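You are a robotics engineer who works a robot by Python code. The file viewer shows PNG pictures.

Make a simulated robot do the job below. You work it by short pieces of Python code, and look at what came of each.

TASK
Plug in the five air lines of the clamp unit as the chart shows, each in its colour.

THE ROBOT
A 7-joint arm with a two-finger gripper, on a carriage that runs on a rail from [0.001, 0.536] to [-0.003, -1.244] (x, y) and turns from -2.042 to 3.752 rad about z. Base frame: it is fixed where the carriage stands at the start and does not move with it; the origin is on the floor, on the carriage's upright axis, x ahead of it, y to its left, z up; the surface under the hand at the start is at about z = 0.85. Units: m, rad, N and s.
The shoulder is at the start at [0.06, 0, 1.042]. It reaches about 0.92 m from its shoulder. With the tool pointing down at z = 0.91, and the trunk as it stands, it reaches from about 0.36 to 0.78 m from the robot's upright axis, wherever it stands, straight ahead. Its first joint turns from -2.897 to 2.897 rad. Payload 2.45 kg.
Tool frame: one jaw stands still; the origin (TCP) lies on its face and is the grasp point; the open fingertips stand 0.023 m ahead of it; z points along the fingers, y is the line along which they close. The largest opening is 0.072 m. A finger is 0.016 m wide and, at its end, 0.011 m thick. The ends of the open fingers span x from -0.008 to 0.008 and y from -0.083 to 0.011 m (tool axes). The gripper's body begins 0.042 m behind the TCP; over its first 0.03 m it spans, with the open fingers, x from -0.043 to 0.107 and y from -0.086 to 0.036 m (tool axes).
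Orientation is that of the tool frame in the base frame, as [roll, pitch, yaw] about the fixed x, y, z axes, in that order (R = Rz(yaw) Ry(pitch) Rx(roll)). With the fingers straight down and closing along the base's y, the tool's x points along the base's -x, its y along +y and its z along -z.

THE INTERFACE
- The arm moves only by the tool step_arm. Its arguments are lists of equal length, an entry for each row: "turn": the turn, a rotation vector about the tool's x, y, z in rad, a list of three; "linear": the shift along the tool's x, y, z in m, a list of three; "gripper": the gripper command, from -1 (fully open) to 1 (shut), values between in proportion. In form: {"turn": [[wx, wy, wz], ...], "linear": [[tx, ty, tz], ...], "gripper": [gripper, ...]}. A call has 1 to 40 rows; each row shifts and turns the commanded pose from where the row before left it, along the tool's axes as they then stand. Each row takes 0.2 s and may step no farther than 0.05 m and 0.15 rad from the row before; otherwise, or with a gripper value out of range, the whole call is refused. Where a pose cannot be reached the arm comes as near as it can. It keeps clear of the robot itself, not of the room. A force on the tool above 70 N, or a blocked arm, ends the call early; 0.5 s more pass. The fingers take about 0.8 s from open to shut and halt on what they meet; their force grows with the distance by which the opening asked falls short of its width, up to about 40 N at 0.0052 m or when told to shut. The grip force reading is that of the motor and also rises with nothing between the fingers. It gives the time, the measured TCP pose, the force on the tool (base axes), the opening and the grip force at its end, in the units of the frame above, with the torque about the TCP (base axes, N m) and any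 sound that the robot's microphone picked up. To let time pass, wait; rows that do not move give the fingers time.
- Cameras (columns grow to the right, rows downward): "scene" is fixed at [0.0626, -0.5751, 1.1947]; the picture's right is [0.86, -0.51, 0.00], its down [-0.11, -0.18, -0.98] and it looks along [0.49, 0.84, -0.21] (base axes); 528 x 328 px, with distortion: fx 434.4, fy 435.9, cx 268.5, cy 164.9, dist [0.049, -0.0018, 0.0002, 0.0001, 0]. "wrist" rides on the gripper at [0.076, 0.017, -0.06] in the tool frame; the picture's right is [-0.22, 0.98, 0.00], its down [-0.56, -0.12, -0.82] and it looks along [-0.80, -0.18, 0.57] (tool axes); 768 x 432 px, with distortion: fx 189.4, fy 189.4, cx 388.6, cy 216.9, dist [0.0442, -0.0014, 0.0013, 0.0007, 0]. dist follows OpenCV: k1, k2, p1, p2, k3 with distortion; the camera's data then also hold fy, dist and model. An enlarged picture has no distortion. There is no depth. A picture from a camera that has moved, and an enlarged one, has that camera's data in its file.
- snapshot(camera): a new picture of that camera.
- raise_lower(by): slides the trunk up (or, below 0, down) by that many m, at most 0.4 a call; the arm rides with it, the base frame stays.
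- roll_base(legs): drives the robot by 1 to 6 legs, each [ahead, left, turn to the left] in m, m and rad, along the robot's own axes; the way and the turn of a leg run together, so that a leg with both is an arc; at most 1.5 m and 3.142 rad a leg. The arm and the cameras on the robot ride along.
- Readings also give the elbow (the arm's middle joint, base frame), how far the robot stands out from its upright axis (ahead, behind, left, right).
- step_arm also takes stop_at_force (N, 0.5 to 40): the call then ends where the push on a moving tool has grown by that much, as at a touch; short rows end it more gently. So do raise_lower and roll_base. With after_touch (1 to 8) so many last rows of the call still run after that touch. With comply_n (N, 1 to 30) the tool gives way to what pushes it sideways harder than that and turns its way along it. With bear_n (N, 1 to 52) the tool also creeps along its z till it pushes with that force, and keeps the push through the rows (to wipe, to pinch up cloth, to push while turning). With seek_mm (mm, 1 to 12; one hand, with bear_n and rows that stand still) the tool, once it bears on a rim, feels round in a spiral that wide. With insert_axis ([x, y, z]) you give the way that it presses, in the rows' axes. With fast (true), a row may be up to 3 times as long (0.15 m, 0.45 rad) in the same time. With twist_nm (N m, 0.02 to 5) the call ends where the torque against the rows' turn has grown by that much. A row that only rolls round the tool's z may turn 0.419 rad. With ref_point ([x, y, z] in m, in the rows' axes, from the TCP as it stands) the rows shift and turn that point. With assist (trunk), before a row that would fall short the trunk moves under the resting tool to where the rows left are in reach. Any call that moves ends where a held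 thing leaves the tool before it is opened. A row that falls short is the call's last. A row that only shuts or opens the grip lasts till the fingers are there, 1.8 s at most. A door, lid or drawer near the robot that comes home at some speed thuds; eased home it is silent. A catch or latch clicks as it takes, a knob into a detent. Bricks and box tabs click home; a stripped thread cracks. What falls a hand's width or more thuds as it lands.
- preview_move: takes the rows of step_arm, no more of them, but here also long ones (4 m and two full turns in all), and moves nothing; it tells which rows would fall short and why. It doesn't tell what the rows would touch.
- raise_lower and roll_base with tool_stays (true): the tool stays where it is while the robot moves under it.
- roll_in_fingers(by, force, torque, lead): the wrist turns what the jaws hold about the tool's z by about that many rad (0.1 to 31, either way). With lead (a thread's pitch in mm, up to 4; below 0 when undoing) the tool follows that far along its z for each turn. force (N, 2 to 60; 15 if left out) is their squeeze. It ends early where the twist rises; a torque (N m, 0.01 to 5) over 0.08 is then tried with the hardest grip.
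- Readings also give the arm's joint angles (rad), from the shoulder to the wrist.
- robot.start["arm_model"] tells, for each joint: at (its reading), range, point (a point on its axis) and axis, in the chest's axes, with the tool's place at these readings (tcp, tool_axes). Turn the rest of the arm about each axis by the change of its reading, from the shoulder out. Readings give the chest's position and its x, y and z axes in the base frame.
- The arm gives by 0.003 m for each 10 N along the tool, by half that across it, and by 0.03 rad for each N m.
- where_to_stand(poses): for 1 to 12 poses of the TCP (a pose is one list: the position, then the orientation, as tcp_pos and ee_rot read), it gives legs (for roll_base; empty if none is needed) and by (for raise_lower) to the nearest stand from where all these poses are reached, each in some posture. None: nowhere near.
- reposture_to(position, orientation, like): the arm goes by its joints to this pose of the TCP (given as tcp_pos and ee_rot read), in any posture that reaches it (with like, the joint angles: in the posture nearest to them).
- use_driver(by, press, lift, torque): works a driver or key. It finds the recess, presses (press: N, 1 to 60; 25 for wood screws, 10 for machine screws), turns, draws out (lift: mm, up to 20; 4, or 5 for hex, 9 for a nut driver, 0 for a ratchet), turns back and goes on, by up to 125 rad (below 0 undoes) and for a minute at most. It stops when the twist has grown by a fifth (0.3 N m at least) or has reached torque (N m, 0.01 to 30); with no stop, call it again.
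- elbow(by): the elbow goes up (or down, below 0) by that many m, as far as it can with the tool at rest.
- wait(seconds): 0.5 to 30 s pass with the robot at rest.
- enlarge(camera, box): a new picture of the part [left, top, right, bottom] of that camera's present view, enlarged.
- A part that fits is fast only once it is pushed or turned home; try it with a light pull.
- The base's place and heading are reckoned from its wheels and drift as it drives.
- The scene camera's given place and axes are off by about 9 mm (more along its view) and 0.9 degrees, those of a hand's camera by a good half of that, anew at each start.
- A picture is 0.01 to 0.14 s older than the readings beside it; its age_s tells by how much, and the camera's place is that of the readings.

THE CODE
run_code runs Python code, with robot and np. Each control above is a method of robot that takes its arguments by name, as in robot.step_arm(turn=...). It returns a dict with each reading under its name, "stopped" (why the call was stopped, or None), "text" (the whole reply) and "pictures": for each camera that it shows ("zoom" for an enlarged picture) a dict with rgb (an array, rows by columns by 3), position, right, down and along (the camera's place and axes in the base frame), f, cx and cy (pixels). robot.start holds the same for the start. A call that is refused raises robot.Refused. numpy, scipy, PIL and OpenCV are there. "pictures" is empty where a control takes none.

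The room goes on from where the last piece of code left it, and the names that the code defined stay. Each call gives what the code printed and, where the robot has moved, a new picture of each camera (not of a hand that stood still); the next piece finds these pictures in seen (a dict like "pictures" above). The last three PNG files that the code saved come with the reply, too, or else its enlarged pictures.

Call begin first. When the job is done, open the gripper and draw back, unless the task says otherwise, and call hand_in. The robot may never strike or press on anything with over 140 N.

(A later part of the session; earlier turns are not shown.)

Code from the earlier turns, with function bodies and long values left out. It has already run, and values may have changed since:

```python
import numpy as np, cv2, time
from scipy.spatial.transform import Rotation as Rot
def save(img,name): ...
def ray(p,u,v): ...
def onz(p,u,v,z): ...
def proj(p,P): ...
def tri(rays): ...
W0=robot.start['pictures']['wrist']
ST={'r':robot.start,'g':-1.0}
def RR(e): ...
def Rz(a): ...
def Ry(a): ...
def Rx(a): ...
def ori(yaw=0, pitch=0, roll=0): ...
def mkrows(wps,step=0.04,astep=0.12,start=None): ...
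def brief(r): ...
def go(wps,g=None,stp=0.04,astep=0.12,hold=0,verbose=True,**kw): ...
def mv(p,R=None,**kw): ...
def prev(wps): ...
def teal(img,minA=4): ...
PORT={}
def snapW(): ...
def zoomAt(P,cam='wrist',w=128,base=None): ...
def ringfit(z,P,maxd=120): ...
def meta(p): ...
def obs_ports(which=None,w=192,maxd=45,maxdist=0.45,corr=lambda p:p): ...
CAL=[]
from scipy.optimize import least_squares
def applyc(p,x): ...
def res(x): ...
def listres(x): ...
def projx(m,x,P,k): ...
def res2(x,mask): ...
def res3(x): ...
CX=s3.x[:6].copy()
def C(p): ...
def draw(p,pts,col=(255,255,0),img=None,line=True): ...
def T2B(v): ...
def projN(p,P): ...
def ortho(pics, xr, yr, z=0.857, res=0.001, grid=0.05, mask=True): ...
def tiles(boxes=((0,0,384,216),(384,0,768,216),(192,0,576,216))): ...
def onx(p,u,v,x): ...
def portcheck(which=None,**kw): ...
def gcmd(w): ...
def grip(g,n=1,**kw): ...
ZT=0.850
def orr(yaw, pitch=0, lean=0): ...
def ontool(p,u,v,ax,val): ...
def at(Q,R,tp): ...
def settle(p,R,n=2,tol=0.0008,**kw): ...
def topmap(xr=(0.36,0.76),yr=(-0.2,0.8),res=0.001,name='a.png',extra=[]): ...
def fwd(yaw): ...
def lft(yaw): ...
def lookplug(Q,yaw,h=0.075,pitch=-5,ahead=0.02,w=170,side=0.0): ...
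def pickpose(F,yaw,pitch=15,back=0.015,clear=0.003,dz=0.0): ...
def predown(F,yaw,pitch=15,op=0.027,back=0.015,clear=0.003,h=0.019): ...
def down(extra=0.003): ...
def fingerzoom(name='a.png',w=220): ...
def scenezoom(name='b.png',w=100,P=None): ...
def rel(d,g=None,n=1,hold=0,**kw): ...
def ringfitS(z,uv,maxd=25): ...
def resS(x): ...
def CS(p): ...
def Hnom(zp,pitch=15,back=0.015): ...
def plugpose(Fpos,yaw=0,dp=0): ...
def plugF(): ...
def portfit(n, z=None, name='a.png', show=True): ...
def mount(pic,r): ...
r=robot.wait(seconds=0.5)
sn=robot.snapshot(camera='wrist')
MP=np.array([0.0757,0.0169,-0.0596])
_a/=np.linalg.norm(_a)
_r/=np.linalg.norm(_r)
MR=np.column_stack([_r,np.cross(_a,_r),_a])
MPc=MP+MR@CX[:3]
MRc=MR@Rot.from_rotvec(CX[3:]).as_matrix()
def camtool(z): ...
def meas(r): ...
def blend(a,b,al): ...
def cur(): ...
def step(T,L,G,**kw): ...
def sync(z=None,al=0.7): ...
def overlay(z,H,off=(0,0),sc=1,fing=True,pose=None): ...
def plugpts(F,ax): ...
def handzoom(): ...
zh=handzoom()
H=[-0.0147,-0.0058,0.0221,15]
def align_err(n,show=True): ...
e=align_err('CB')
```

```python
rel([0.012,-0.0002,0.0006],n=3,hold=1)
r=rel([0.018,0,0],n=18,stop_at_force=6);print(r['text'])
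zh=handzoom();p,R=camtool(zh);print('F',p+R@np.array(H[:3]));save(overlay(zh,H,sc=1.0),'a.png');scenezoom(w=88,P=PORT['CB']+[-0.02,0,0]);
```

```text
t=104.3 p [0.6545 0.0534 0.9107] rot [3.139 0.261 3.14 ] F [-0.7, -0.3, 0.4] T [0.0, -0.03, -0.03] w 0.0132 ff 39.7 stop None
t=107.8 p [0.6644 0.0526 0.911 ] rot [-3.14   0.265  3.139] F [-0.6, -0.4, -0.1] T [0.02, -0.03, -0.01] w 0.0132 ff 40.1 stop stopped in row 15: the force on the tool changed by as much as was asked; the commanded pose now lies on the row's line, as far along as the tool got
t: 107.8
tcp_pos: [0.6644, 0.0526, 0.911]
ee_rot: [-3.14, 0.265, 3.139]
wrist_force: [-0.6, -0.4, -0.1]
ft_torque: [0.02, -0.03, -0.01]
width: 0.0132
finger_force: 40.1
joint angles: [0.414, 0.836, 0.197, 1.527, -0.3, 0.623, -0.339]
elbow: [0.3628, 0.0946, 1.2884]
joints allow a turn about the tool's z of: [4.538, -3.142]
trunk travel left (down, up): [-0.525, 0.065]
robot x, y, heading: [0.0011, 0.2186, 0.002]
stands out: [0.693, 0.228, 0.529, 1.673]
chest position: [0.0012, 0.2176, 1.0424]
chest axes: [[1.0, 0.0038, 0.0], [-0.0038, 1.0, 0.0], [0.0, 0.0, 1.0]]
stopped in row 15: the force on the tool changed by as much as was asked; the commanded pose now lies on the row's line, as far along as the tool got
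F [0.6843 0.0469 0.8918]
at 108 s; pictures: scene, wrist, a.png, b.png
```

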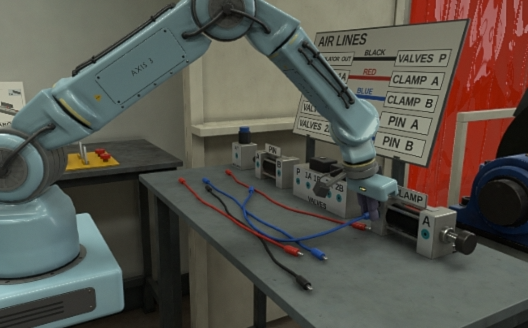

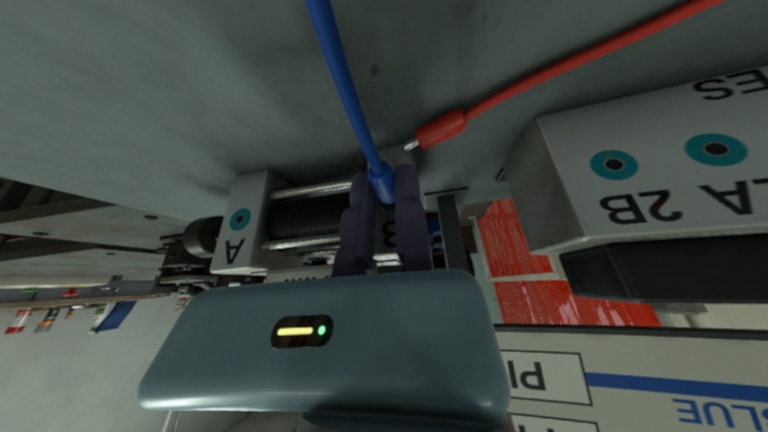

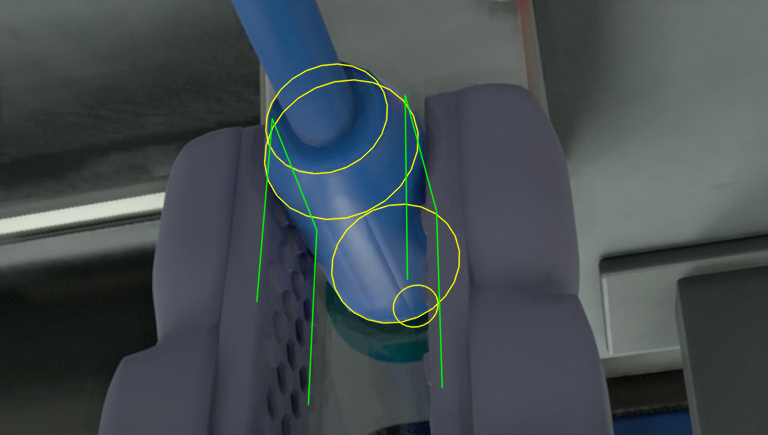

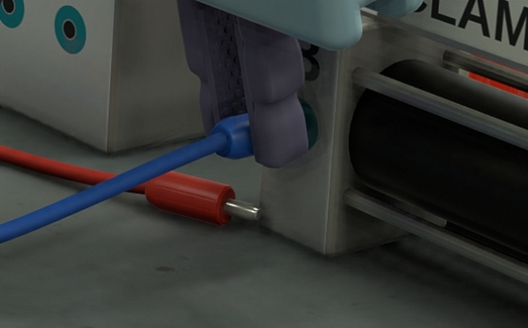

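```python
def relq(d,hold=2):
    p,R=cur();L=[(R.T@np.array(d,float)).tolist()]+[[0,0,0]]*hold
    r=step([[0,0,0]]*len(L),L,[ST['g']]*len(L))
    return r
def Fnow():
    z=C(snapW());p,R=camtool(z);return p+R@np.array(H[:3])
def mf(r): return np.array(r.get('mean force',r['wrist_force']))
for i in range(8):
    r=relq([0.0015,0,0],3);f=mf(r)
    print(i,np.array(r['tcp_pos']),Fnow(),f,r['ft_torque'],r['ee_rot'],[l for l in r['text'].split('\n') if 'sound' in l or 'click' in l])
    if f[0]<-22 or r['stopped']: break
zh=handzoom();save(overlay(zh,H,sc=1.0),'a.png');scenezoom(w=88,P=PORT['CB']+[-0.02,0,0]);
```

```text
0 [0.6644 0.0526 0.9111] [0.6844 0.0467 0.8942] [-3.07  1.15  0.2 ] [-0.01, 0.02, 0.03] [3.141, 0.263, 3.137] []
1 [0.6645 0.0526 0.9112] [0.6864 0.048  0.8944] [-6.49  1.09  0.82] [0.0, 0.08, 0.01] [3.141, 0.261, 3.135] []
2 [0.6668 0.0532 0.9132] [0.6852 0.0476 0.8934] [-9.22  0.23  0.99] [0.04, 0.12, -0.08] [3.141, 0.255, 3.135] []
3 [0.6666 0.0529 0.9129] [0.6857 0.0467 0.8949] [-11.5    1.4    0.88] [0.03, 0.17, -0.05] [3.141, 0.255, 3.137] []
4 [0.6687 0.053  0.9129] [0.6884 0.0483 0.8945] [-10.06   0.52   1.38] [0.01, 0.12, -0.05] [-3.141, 0.257, 3.137] []
5 [0.6706 0.0529 0.912 ] [0.6904 0.0468 0.8933] [-10.09   1.12   1.1 ] [0.02, 0.14, -0.09] [-3.141, 0.257, 3.137] []
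6 [0.6705 0.0539 0.9127] [0.6913 0.0477 0.8945] [-13.2    0.61   3.31] [0.01, 0.11, 0.0] [-3.141, 0.257, 3.137] []
7 [0.6706 0.0539 0.9128] [0.6906 0.0472 0.8939] [-16.25   0.8    1.76] [0.01, 0.17, -0.09] [3.142, 0.255, 3.135] []
at 115 s; pictures: scene, wrist, a.png, b.png
```

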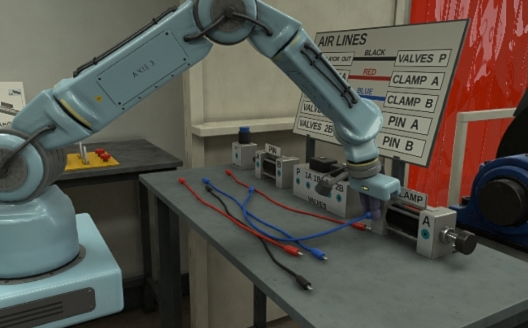

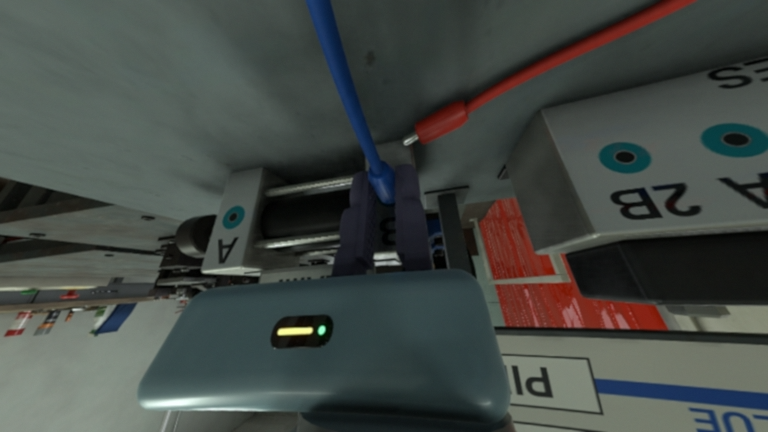

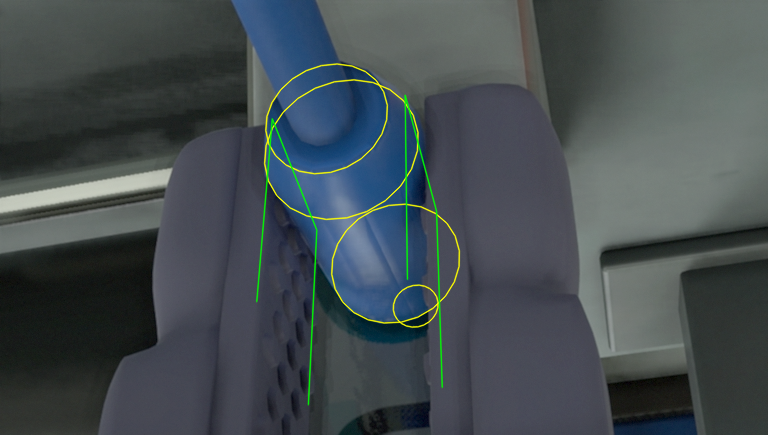

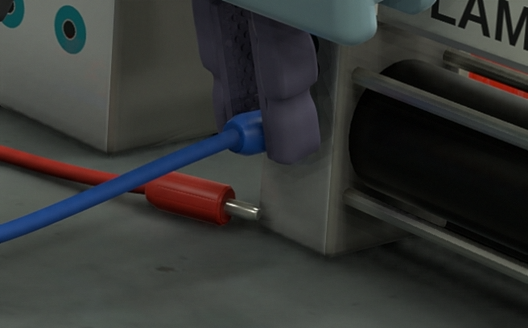

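```python
for d in (0.0015,0.0015,-0.005,-0.004,-0.0015,-0.001):
    r=relq([d,0,0],3);f=mf(r)
    print(d,np.array(r['tcp_pos']),Fnow(),f,[l for l in r['text'].split('\n') if 'sound' in l or 'click' in l])
    if f[0]>3.5: break
zh=handzoom();save(overlay(zh,H,sc=1.0),'a.png')
```

```text
0.0015 [0.6707 0.0539 0.9129] [0.6906 0.0472 0.8939] [-20.88   0.36   3.14] []
0.0015 [0.6708 0.0538 0.9129] [0.6901 0.0467 0.8933] [-27.59   1.15   3.08] []
-0.005 [0.6706 0.0538 0.9127] [0.6909 0.0476 0.8947] [-13.09   1.44   2.5 ] []
-0.004 [0.6705 0.0538 0.9125] [0.6895 0.048  0.8938] [-1.54 -2.11  2.63] []
-0.0015 [0.6704 0.0538 0.9124] [0.6906 0.0469 0.8943] [ 4.8  -2.96 -0.25] []
at 120 s; pictures: scene, wrist, a.png
```

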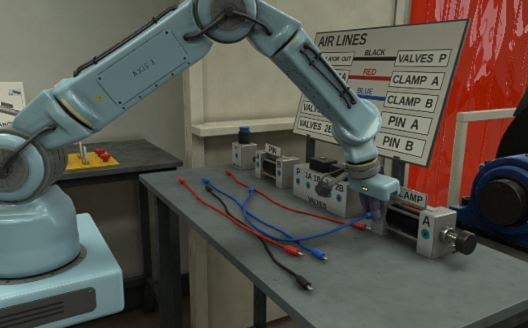

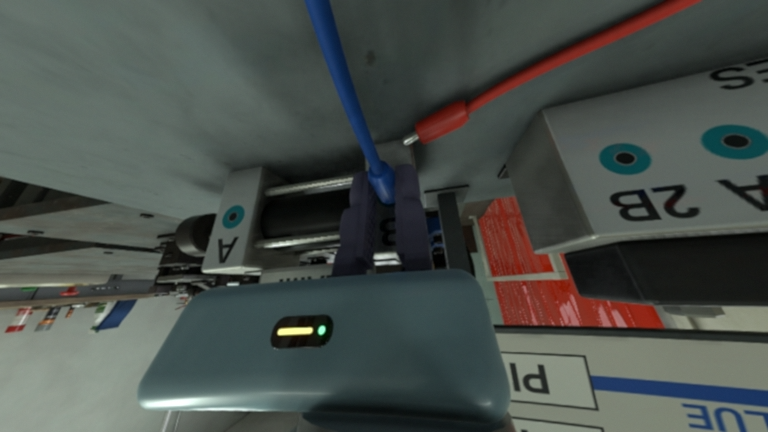

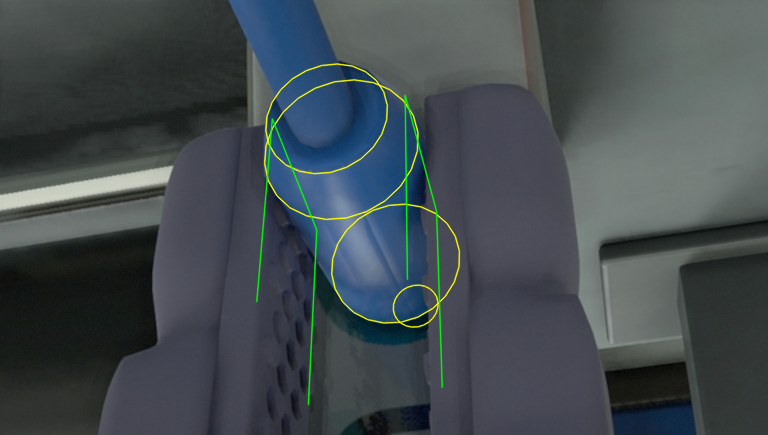

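```python
r=relq([0.007,0,0],2);print(mf(r))
r=relq([-0.004,0,0],2);print(mf(r))
def release(op=0.024):
    grip(gcmd(op),2)
    rel([-0.002,0.003,0],hold=1)
    rel([-0.008,0,0.03],n=3)
    rel([-0.03,0,0.05],n=3,hold=1)
release()
scenezoom(w=88,P=PORT['CB']+[-0.02,0,0])
mv([0.55,0.2,1.08],ori(0,-20),g=-1,hold=2)
pics=topmap()
```

```text
[-14.17  -0.19   1.8 ]
[-3.65 -1.36  2.74]
t=122.1 p [0.6705 0.0544 0.9125] rot [-3.139  0.261  3.138] F [0.1, 1.1, -0.9] T [0.05, -0.01, -0.01] w 0.0241 ff 0.1 stop None
t=122.6 p [0.6715 0.056  0.9125] rot [-3.139  0.261  3.138] F [0.0, 0.7, 0.0] T [0.01, 0.0, 0.01] w 0.0241 ff 0.1 stop None
t=123.7 p [0.6638 0.0555 0.9414] rot [-3.139  0.261  3.138] F [-0.7, 0.4, 0.1] T [-0.04, 0.01, -0.05] w 0.0241 ff 0.0 stop None
t=124.7 p [0.6343 0.0554 0.9913] rot [-3.139  0.261  3.138] F [0.3, 0.4, -0.8] T [0.01, 0.02, 0.01] w 0.0241 ff 0.1 stop None
t=126.6 p [0.5513 0.1983 1.0789] rot [-3.139 -0.344 -3.138] F [-0.3, 0.0, 0.4] T [0.01, 0.01, 0.0] w 0.0719 ff 0.0 stop None
at 127 s; pictures: scene, wrist, b.png, a.png
```

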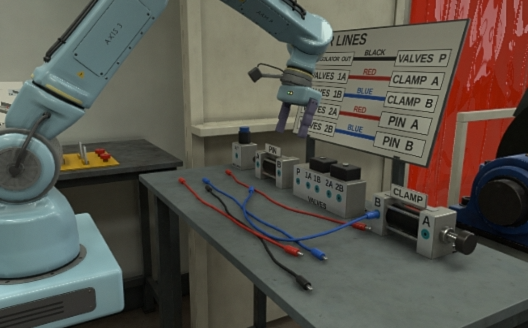

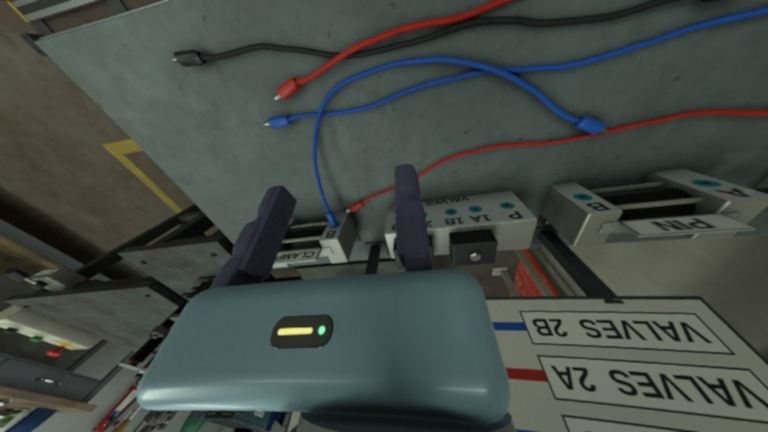

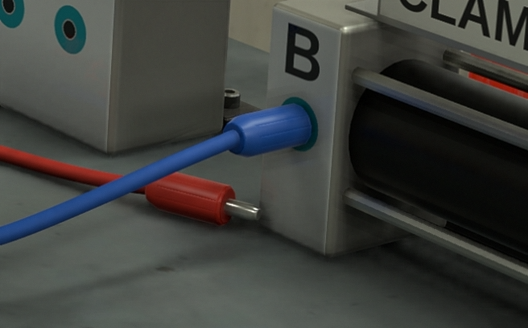

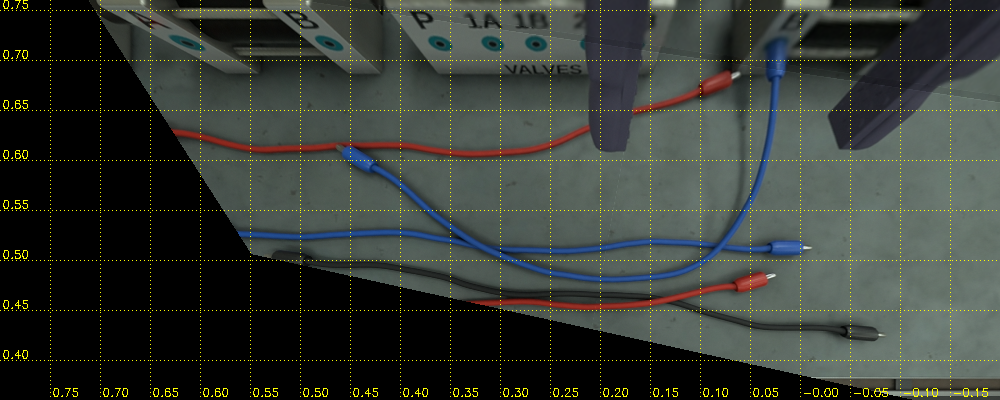

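```python
def lookplug(Q,yaw,h=0.095,pitch=-5,ahead=0.015,w=200,side=0.0,span=(0.04,0.06),res=0.000125,g=None):
    Q=np.array([Q[0],Q[1],0.858])
    mv(Q+ahead*fwd(yaw)+side*lft(yaw)+[0,0,h],ori(yaw,pitch),hold=2,g=g)
    z1=C(zoomAt(Q,base=C(snapW()),w=w));sync(z1,0.5)
    x0=round(Q[0],2);y0=round(Q[1],2)
    im=ortho([z1],(x0-span[0],x0+span[0]),(y0-span[1],y0+span[1]),z=0.8573,res=res,grid=0.01)
    save((255*(im/255.)**0.8),'b.png')
    return z1
z1=lookplug([0.595,0.43],58,w=260,g=gcmd(0.02))
```

```text
t=129.0 p [0.6031 0.4419 0.9509] rot [-3.14  -0.083 -2.127] F [-0.3, 0.0, 0.0] T [-0.02, -0.02, 0.04] w 0.0194 ff 0.0 stop None
at 129 s; pictures: scene, wrist, b.png
```

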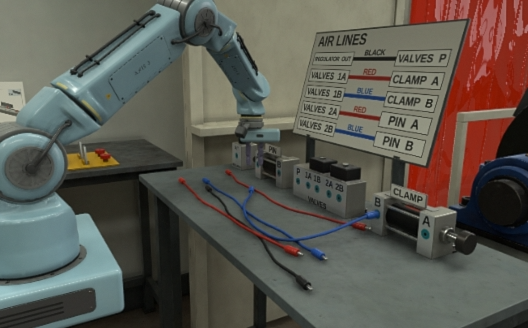

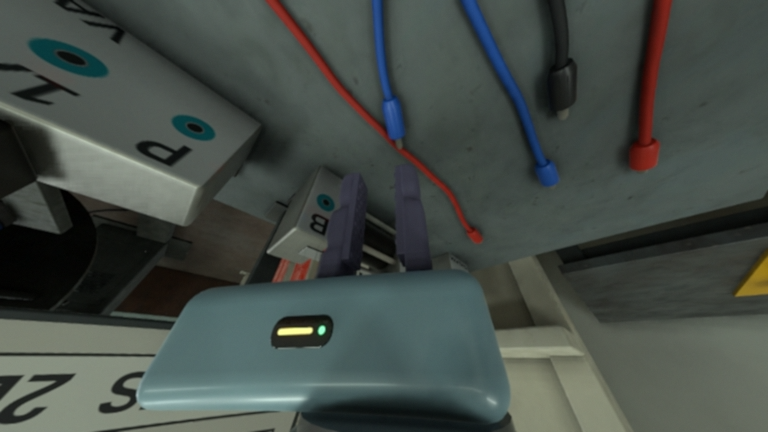

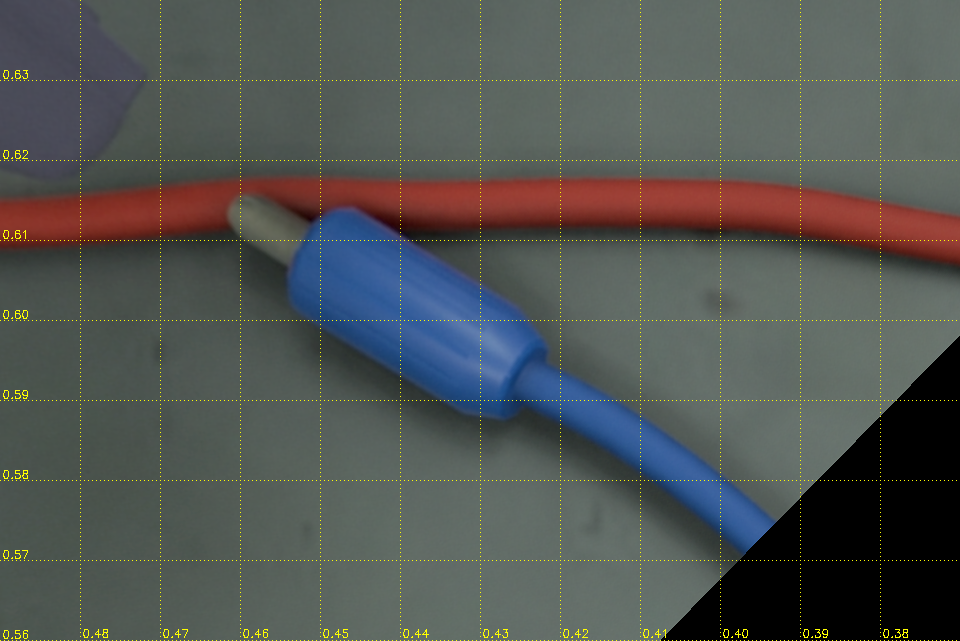

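```python
def hosegrip(Q,yaw,op=0.016,clear=0.004,zc=ZT):
    R=ori(yaw,0);p=at([Q[0],Q[1],zc],R,[0,-0.003-clear,0.023])
    mv(p+[0,0,0.05],R,g=gcmd(op),stp=0.02,verbose=False)
    mv(p+[0,0,0.014],R,stp=0.008,hold=2,verbose=False)
    sync(al=0.5);mv(p+[0,0,0.012],R,hold=1,verbose=False)
    r=mv(p-[0,0,0.003],R,stp=0.0015,stop_at_force=2.5);print('target',p)
    return R
R=hosegrip([0.5825,0.407],55)
fingerzoom();
```

```text
t=135.1 p [0.5764 0.4128 0.8732] rot [ 3.14  -0.001 -2.181] F [0.2, 0.3, 0.5] T [-0.03, -0.01, -0.03] w 0.0155 ff 0.0 stop stopped in row 11: the force on the tool changed by as much as was asked; the commanded pose now lies on the row's line, as far along as the tool got
target [0.5768 0.411  0.873 ]
at 135 s; pictures: scene, wrist, a.png
```

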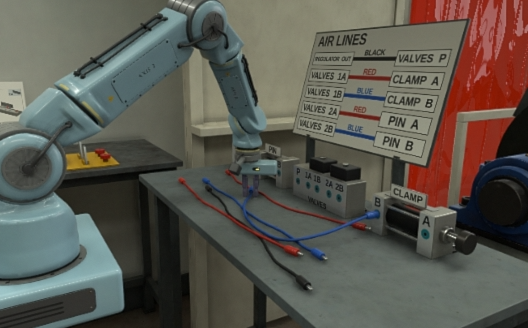

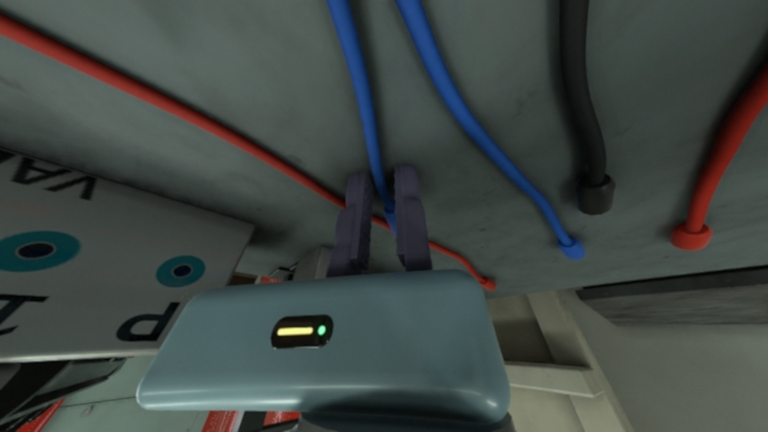

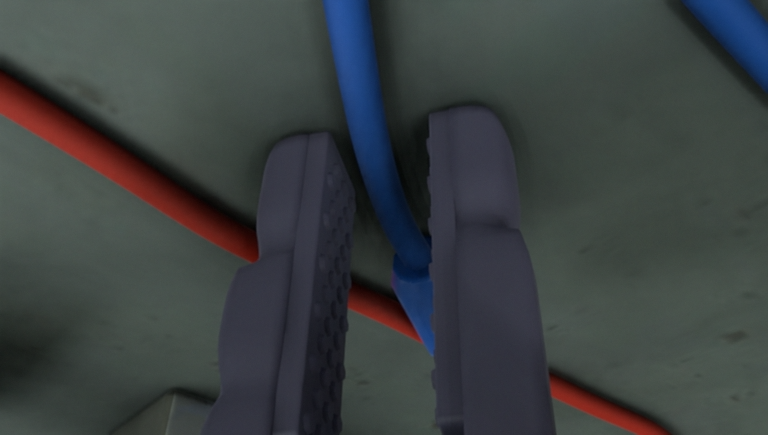

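```python
grip(gcmd(0.002),2)
R=ori(58,0)
go([([0.57,0.405,0.888],R),([0.548,0.395,0.888],R),([0.548,0.395,0.8755],R)],stp=0.008,hold=2)
grip(gcmd(0.016),2)
rel(0.003*lft(58),hold=1);rel([0,0,0.03],n=2)
z1=lookplug([0.57,0.42],58,w=260,g=gcmd(0.027))
```

```text
t=136.2 p [0.5763 0.4128 0.8732] rot [ 3.14  -0.001 -2.181] F [0.3, 0.1, -0.2] T [-0.03, -0.04, 0.01] w 0.0055 ff 12.6 stop None
t=138.4 p [0.5489 0.394  0.8749] rot [ 3.142  0.003 -2.132] F [-0.8, 1.1, 0.4] T [0.02, 0.0, 0.0] w 0.0055 ff 11.9 stop None
t=139.3 p [0.5489 0.394  0.875 ] rot [ 3.142  0.003 -2.132] F [0.0, 0.5, 0.2] T [0.03, 0.02, -0.02] w 0.0157 ff 0.0 stop None
t=139.8 p [0.5467 0.3954 0.8752] rot [-3.141  0.005 -2.128] F [-0.2, 0.1, -0.6] T [0.0, 0.0, -0.02] w 0.0157 ff 0.1 stop None
t=140.7 p [0.5462 0.3941 0.9051] rot [ 3.14   0.003 -2.13 ] F [0.0, 0.9, 0.3] T [-0.01, 0.01, 0.03] w 0.0157 ff 0.1 stop None
t=141.6 p [0.5758 0.433  0.955 ] rot [-3.139 -0.086 -2.131] F [-0.3, 0.1, 1.0] T [0.03, 0.02, 0.0] w 0.0264 ff 0.0 stop None
at 142 s; pictures: scene, wrist, b.png
```

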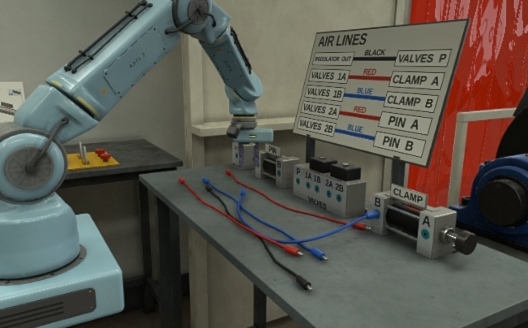

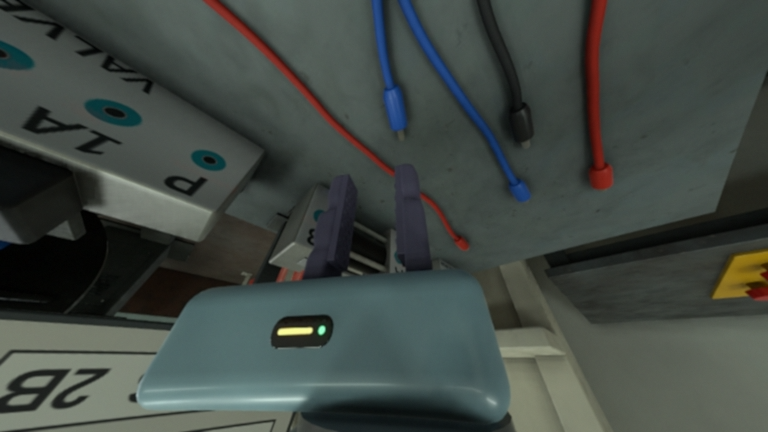

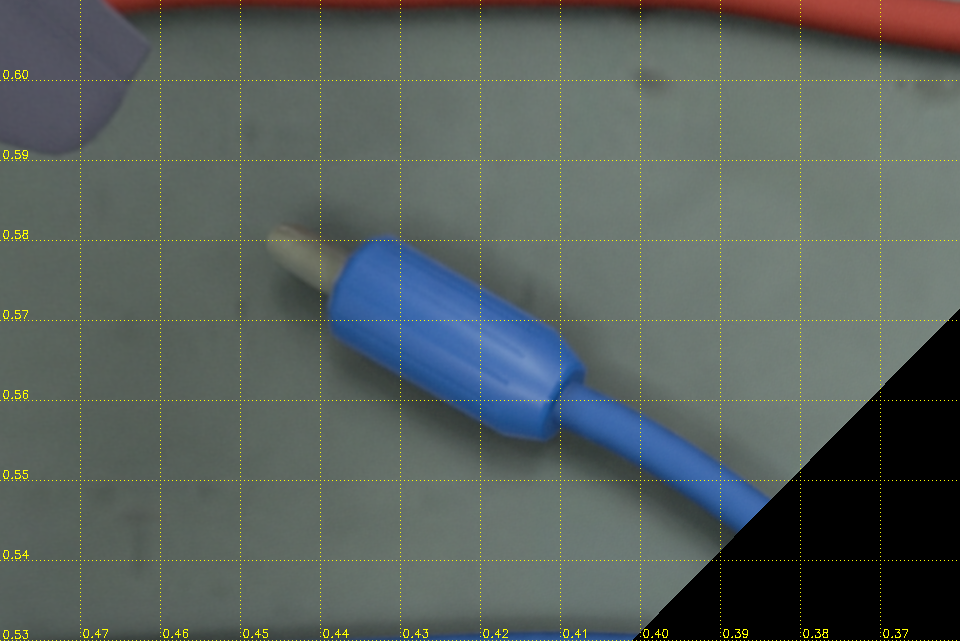

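```python
def lookplug(Q,yaw,h=0.095,pitch=-5,ahead=0.015,w=240,side=0.0,span=(0.04,0.06),res=0.000125,g=None):
    Q=np.array([Q[0],Q[1],0.858])
    mv(Q+ahead*fwd(yaw)+side*lft(yaw)+[0,0,h],ori(yaw,pitch),hold=2,g=g)
    z1=C(zoomAt(Q,base=C(snapW()),w=w));ST['est']=blend(ST['est'],camtool(z1),0.8)
    x0=round(Q[0],2);y0=round(Q[1],2)
    im=ortho([z1],(x0-span[0],x0+span[0]),(y0-span[1],y0+span[1]),z=0.8573,res=res,grid=0.01)
    save((255*(im/255.)**0.75),'b.png');ST['o']=(x0+span[0],y0+span[1],res)
    return z1
ST['o']=(0.61,0.48,0.000125)
def opx(u,v): return np.array([ST['o'][0]-v*ST['o'][2],ST['o'][1]-u*ST['o'][2]])
def plugfrom(tip,rear):
    t=opx(*tip);r_=opx(*rear);d=t-r_;L=np.linalg.norm(d);d/=L
    F=(t+r_)/2+0.009*d;yaw=np.degrees(np.arctan2(d[1],d[0]));print('F',F,'yaw',yaw,'len',L);return F,yaw
def predown(F,yaw,pitch=15,op=0.027,back=0.015,clear=0.003,h=0.019):
    p,R=pickpose(F,yaw,pitch,back,clear)
    go([(p+[0,0,0.06],R)],g=gcmd(op),stp=0.02,verbose=False)
    mv(p+[0,0,h+0.004],R,stp=0.008,hold=2,verbose=False)
    sync(al=0.4)
    mv(p+[0,0,h],R,hold=1);print('target',p+[0,0,h])
    ST['pick']=(p,R)
def down():
    p,R=ST['pick']
    r=mv(p+[0,0,0.005],R,stp=0.003,stop_at_force=3,verbose=False)
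    if not r['stopped']:
        r=mv(p-[0,0,0.003],R,stp=0.001,stop_at_force=2.5,verbose=False)
    brief(r);print('target',p)
F,yaw=plugfrom((270,232),(560,402))
predown(F,yaw);down();fingerzoom();scenezoom();
```

```text
F [0.5749 0.4359] yaw 59.62087398863167 len 0.04201934078492903
t=144.8 p [0.5574 0.4262 0.8924] rot [-3.14   0.262 -2.1  ] F [0.2, -0.1, 0.2] T [-0.02, -0.03, -0.02] w 0.0264 ff 0.0 stop None
target [0.5562 0.4242 0.8933]
t=148.5 p [0.5543 0.4244 0.8748] rot [-3.139  0.264 -2.1  ] F [0.3, -0.7, 0.2] T [0.01, -0.04, -0.02] w 0.0264 ff 0.1 stop stopped in row 9: the force on the tool changed by as much as was asked; the commanded pose now lies on the row's line, as far along as the tool got
target [0.5562 0.4242 0.8743]
at 149 s; pictures: scene, wrist, a.png, b.png
```

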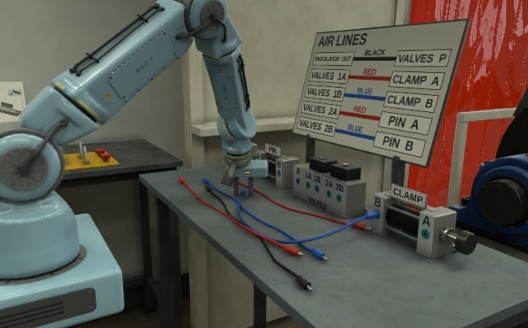

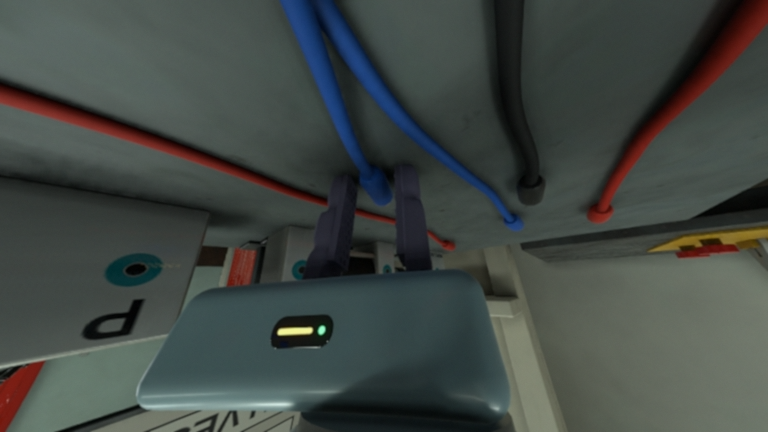

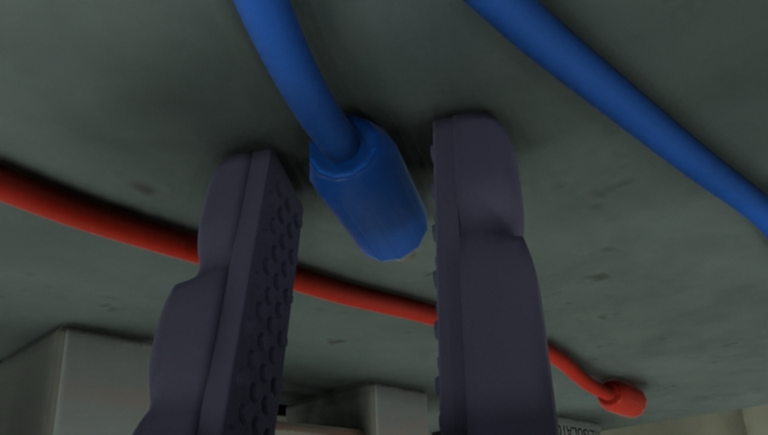

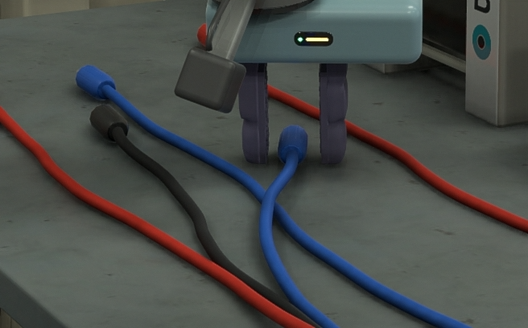

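```python
def closelift(h=0.03):
    rel([0,0,-0.0006],hold=1)
    grip(gcmd(0.017),1);grip(1.0,2)
    rel([0,0,h],n=4,hold=1)
closelift(0.035)
H=[-0.0147,-0.0058,0.0221,15]
go([plugpose([0.63,0.40,0.90],40),plugpose([0.65,0.32,0.90],15),plugpose(PORT['1B']+[-0.04,0.008,-0.002])],stp=0.012,astep=0.08,hold=2)
e=align_err('1B');scenezoom(w=200);
```

```text
t=149.0 p [0.5545 0.4243 0.8748] rot [-3.14   0.264 -2.1  ] F [-1.0, 0.1, 2.1] T [-0.04, -0.03, 0.0] w 0.0264 ff 0.1 stop None
t=149.6 p [0.5547 0.4239 0.8748] rot [-3.14   0.264 -2.1  ] F [0.1, 0.1, 3.0] T [0.0, 0.01, 0.02] w 0.0171 ff 0.1 stop None
t=150.6 p [0.5546 0.4239 0.8748] rot [-3.14   0.264 -2.1  ] F [-0.4, 0.5, 3.4] T [0.03, -0.03, 0.0] w 0.0133 ff 40.6 stop None
t=151.9 p [0.5571 0.4252 0.9078] rot [-3.14   0.264 -2.1  ] F [-0.3, -0.3, 0.4] T [0.0, 0.0, 0.04] w 0.0133 ff 39.8 stop None
t=155.9 p [0.6341 0.2701 0.908 ] rot [ 3.141  0.261 -3.138] F [-0.1, 1.0, 1.0] T [-0.04, -0.02, -0.02] w 0.0133 ff 40.1 stop None
1B [0.6915 0.2572 0.8938] d mm [0.  0.8 0. ] seen 0.38 inside 0.991
tip [0.6652 0.2643 0.8901] port-tip mm [26.2995 -7.1505  3.7246] axis [ 1.      0.0024 -0.0026]
at 156 s; pictures: scene, wrist, a.png, b.png
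```

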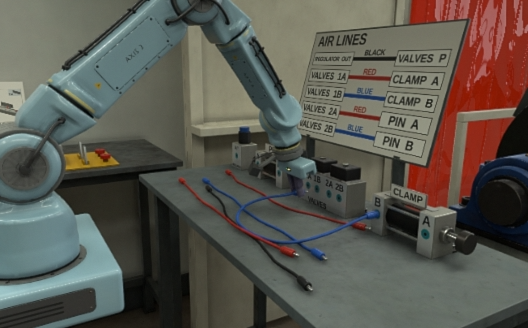

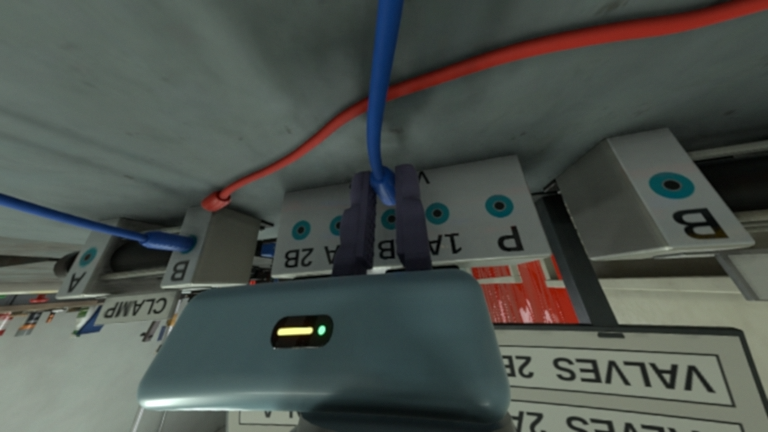

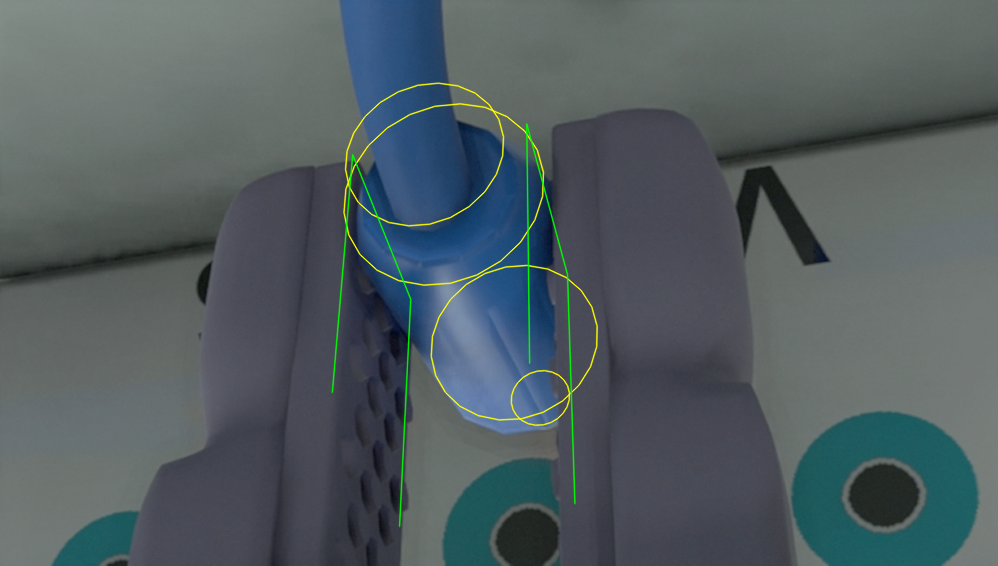

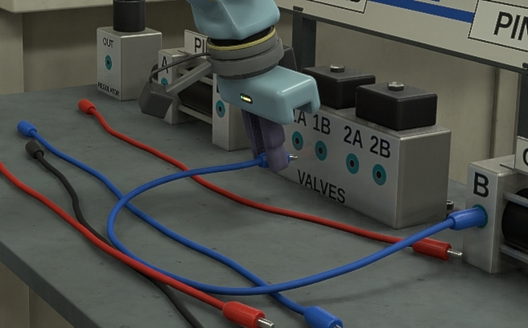

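```python
def fitH(z,rear,front,side=(),sc=1.3,y0=-0.0058,p0=15):
    p,R=camtool(z)
    def ring(Hh,s_,r_):
        a=np.radians(Hh[3]);ax=np.array([-np.cos(a),0,np.sin(a)]);u=np.array([0,1.,0]);v=np.cross(ax,u);t=np.linspace(0,2*np.pi,720)
        P=np.array(Hh[:3])+s_*ax+r_*(np.cos(t)[:,None]*u+np.sin(t)[:,None]*v)
        uu,vv=projN(z,p+P@R.T);return (np.c_[uu,vv]+.5)*sc-.5
    def rs(x):
        Hh=[x[0]/1e3,x[1]/1e3,x[2]/1e3,x[3]];o=[]
        a=ring(Hh,-0.030,0.0055);b=ring(Hh,-0.001,0.00715);c=ring(Hh,-0.025,0.00715)
        ha=cv2.convexHull(a.astype(np.float32));hb=cv2.convexHull(np.r_[b,c].astype(np.float32))
        o+=[cv2.pointPolygonTest(ha,(float(q[0]),float(q[1])),True)/3 for q in rear]
        o+=[cv2.pointPolygonTest(hb,(float(q[0]),float(q[1])),True)/3 for q in list(front)+list(side)]
        return np.r_[o,(x[1]-y0*1e3)/0.15,(x[3]-p0)/5,(x[0]+14.7)/3]
    s_=least_squares(rs,[-14.7,y0*1e3,22,p0],diff_step=3e-3)
    x=s_.x;print('H',x,'rms',np.std(s_.fun),'sd',np.sqrt(np.diag(np.linalg.inv(s_.jac.T@s_.jac))))
    return [x[0]/1e3,x[1]/1e3,x[2]/1e3,x[3]]
zh=handzoom()
H=fitH(zh,[(372,238),(400,260),(430,264),(470,255),(500,228),(518,190),(505,150),(465,123),(360,205)],[(460,410),(480,427),(505,433),(540,430)],[(415,345),(435,377)])
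save(overlay(zh,H,sc=1.3),'a.png')
zs=CS(zoomAt(T2B([0,0,0.015]),cam='scene',base=CS(robot.snapshot(camera='scene')['pictures']['scene']),w=88));save(overlay(zs,H,sc=2,pose=cur()),'b.png')
```

```text
H [-17.8382  -5.7386  23.0108  17.1657] rms 0.39511536522520796 sd [0.5663 0.1281 0.4468 0.4463]
at 156 s; pictures: a.png, b.png
```

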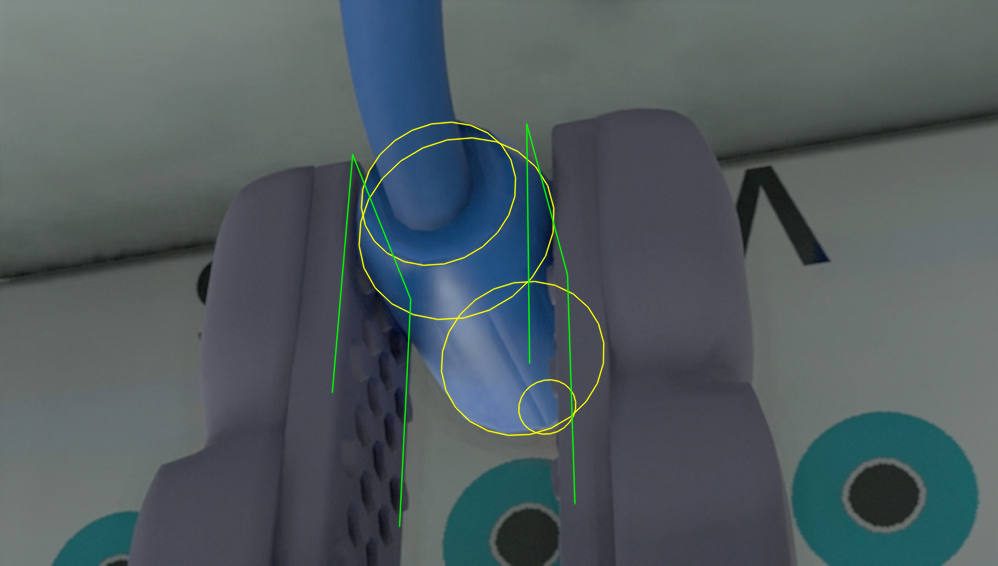

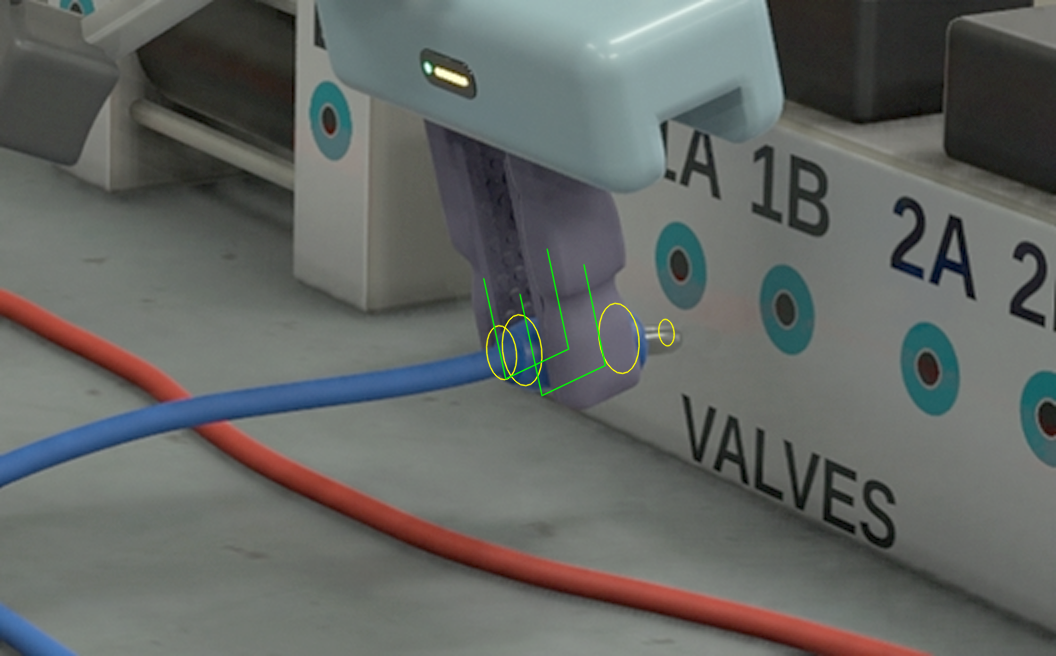

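```python
def Favg(n=1): return np.mean([Fnow() for i in range(n)],0)
def approach(n,first=True):
    if first: mv(*plugpose(PORT[n]+[-0.04,0.009,-0.002]),stp=0.008,hold=2,verbose=False)
    e=align_err(n,False)
    rel([e[0]-0.016,e[1],e[2]],n=3,hold=2)
    e=align_err(n)
    if np.hypot(e[1],e[2])>0.0025: print('not lined up');return False
    rel([e[0]-0.005,0.7*e[1],0.7*e[2]],n=3,hold=1)
    r=rel([0.019,0,0],n=19,stop_at_force=6)
    F=Fnow();print('F',F,'pin in by mm',(F[0]+0.012-PORT[n][0])*1000)
    return F[0]+0.012-PORT[n][0]>0.003
def seat(n,lim=24):
    for i in range(14):
        r=relq([0.002,0,0],2);f=mf(r)
        print(i,'gap %.1f'%((PORT[n][0]-Fnow()[0])*1000),f,r['width'])
        if f[0]<-lim or r['stopped']: break
    zh=handzoom();save(overlay(zh,H,sc=1.3),'a.png')
def tug():
    f=mf(ST['r'])
    r=relq([(f[0]+1)/3100,0,0],3);f=mf(r);print('unload',f)
    for i in range(4):
        if f[0]>2.5: break
        r=relq([-0.001,0,0],3);f=mf(r)
    print('pull',f,Fnow())
    r=relq([0.0075,0,0],2);print('press',mf(r),Fnow())
    r=relq([-0.0045,0,0],2);print('rest',mf(r))
ok=approach('1B');print(ok)
if ok: seat('1B')
scenezoom(w=88,P=PORT['1B']+[-0.02,0,0]);
```

```text
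1B [0.6915 0.2573 0.8932] d mm [ 0.   0.9 -0.6] seen 0.48 inside 0.990
tip [0.6632 0.266  0.8914] port-tip mm [28.3006 -8.7268  1.7574] axis [ 1.      0.0028 -0.0009]
t=158.4 p [0.6406 0.2621 0.9106] rot [-3.139  0.3   -3.139] F [-0.1, -0.2, -0.3] T [0.03, 0.0, -0.01] w 0.0133 ff 39.9 stop None
1B [0.6915 0.2556 0.894 ] d mm [ 0.  -0.8  0.2] seen 0.29 inside 0.987
tip [0.6756 0.2552 0.8935] port-tip mm [15.8889  0.3679  0.4433] axis [1.     0.0012 0.0001]
t=160.1 p [0.6509 0.2618 0.9117] rot [-3.139  0.299 -3.139] F [-0.9, -0.8, 0.1] T [-0.02, 0.02, -0.02] w 0.0133 ff 40.0 stop None
t=162.2 p [0.6558 0.2623 0.911 ] rot [-3.139  0.3   -3.137] F [-0.5, -0.1, 1.3] T [-0.03, -0.01, -0.01] w 0.0133 ff 39.8 stop stopped in row 7: the force on the tool changed by as much as was asked; the commanded pose now lies on the row's line, as far along as the tool got
F [0.6796 0.2581 0.8936] pin in by mm 0.16902703036625333
False
at 162 s; pictures: scene, wrist, a.png, b.png
```

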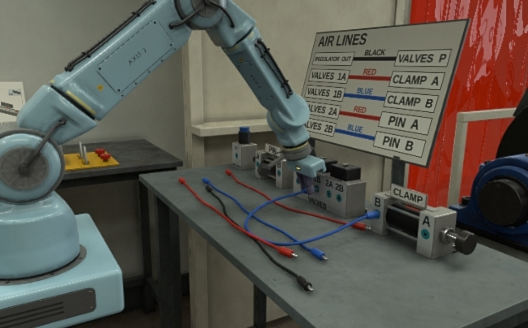

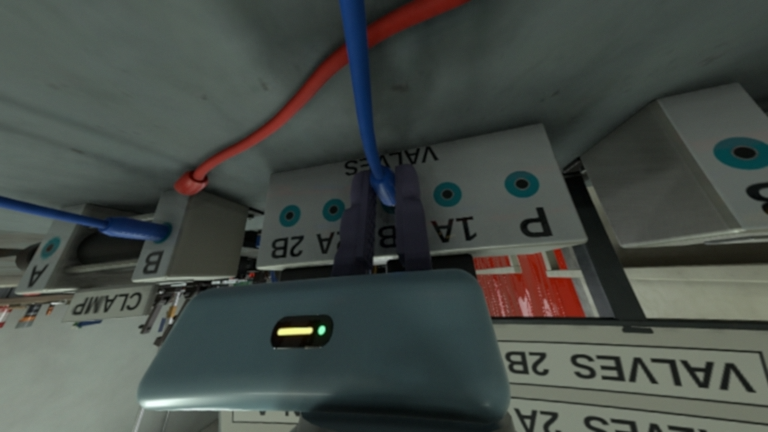

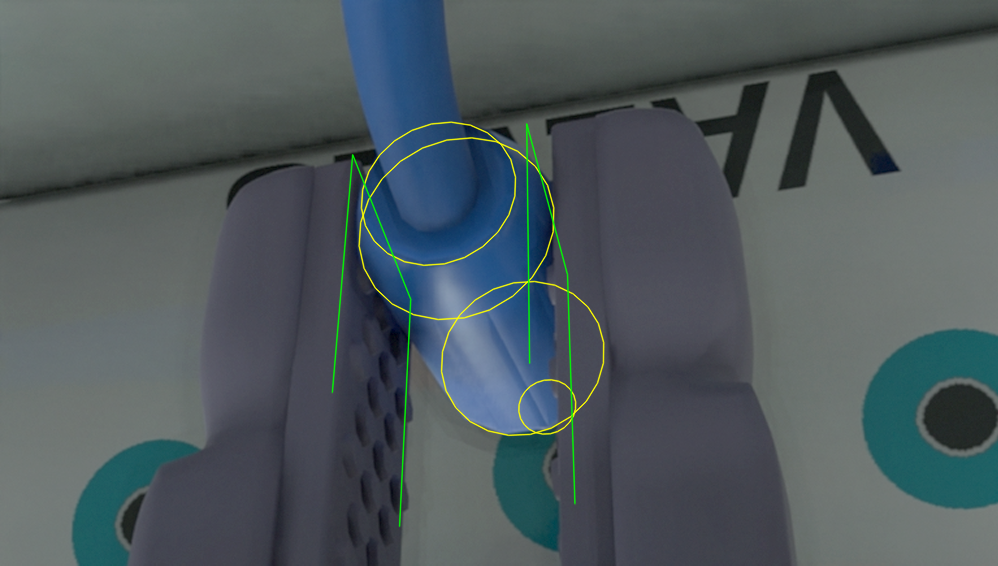

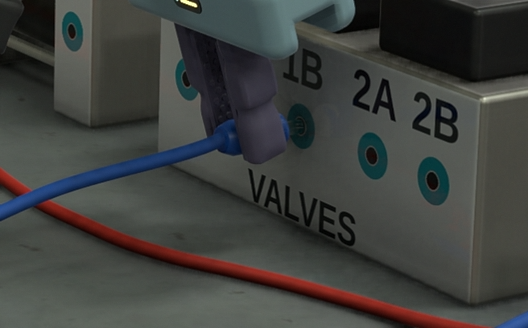

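```python
def bigscene(P,name='b.png',w=60,sc=2,gam=0.55):
    z=CS(zoomAt(P,cam='scene',base=CS(robot.snapshot(camera='scene')['pictures']['scene']),w=w))
    im=cv2.resize(np.ascontiguousarray(z['rgb']),None,fx=sc,fy=sc,interpolation=cv2.INTER_CUBIC)
    save(255*(im/255.)**gam,name);return z
bigscene(PORT['1B']+[-0.01,0,0],w=44)
z=C(robot.enlarge(camera='wrist',box=[300,150,556,294])['pictures']['zoom']);p,R=camtool(z)
a=np.radians(H[3]);tip=p+R@(np.array(H[:3])+0.012*np.array([-np.cos(a),0,np.sin(a)]));print('tip',tip)
for n in ('P','1A','2A'): portfit(n,z,show=False)
save(overlay(handzoom(),H,sc=1.3),'a.png')
```

```text
tip [0.6916 0.2581 0.8936]
P [0.6916 0.3427 0.8931] d mm [ 0.   2.3 -0.9] seen 0.97 inside 0.969
1A [0.6915 0.2962 0.893 ] d mm [ 0.   1.8 -0.9] seen 0.97 inside 0.970
2A [0.6914 0.2091 0.8927] d mm [ 0.   0.8 -0.9] seen 0.97 inside 0.967
at 162 s; pictures: b.png, a.png
```

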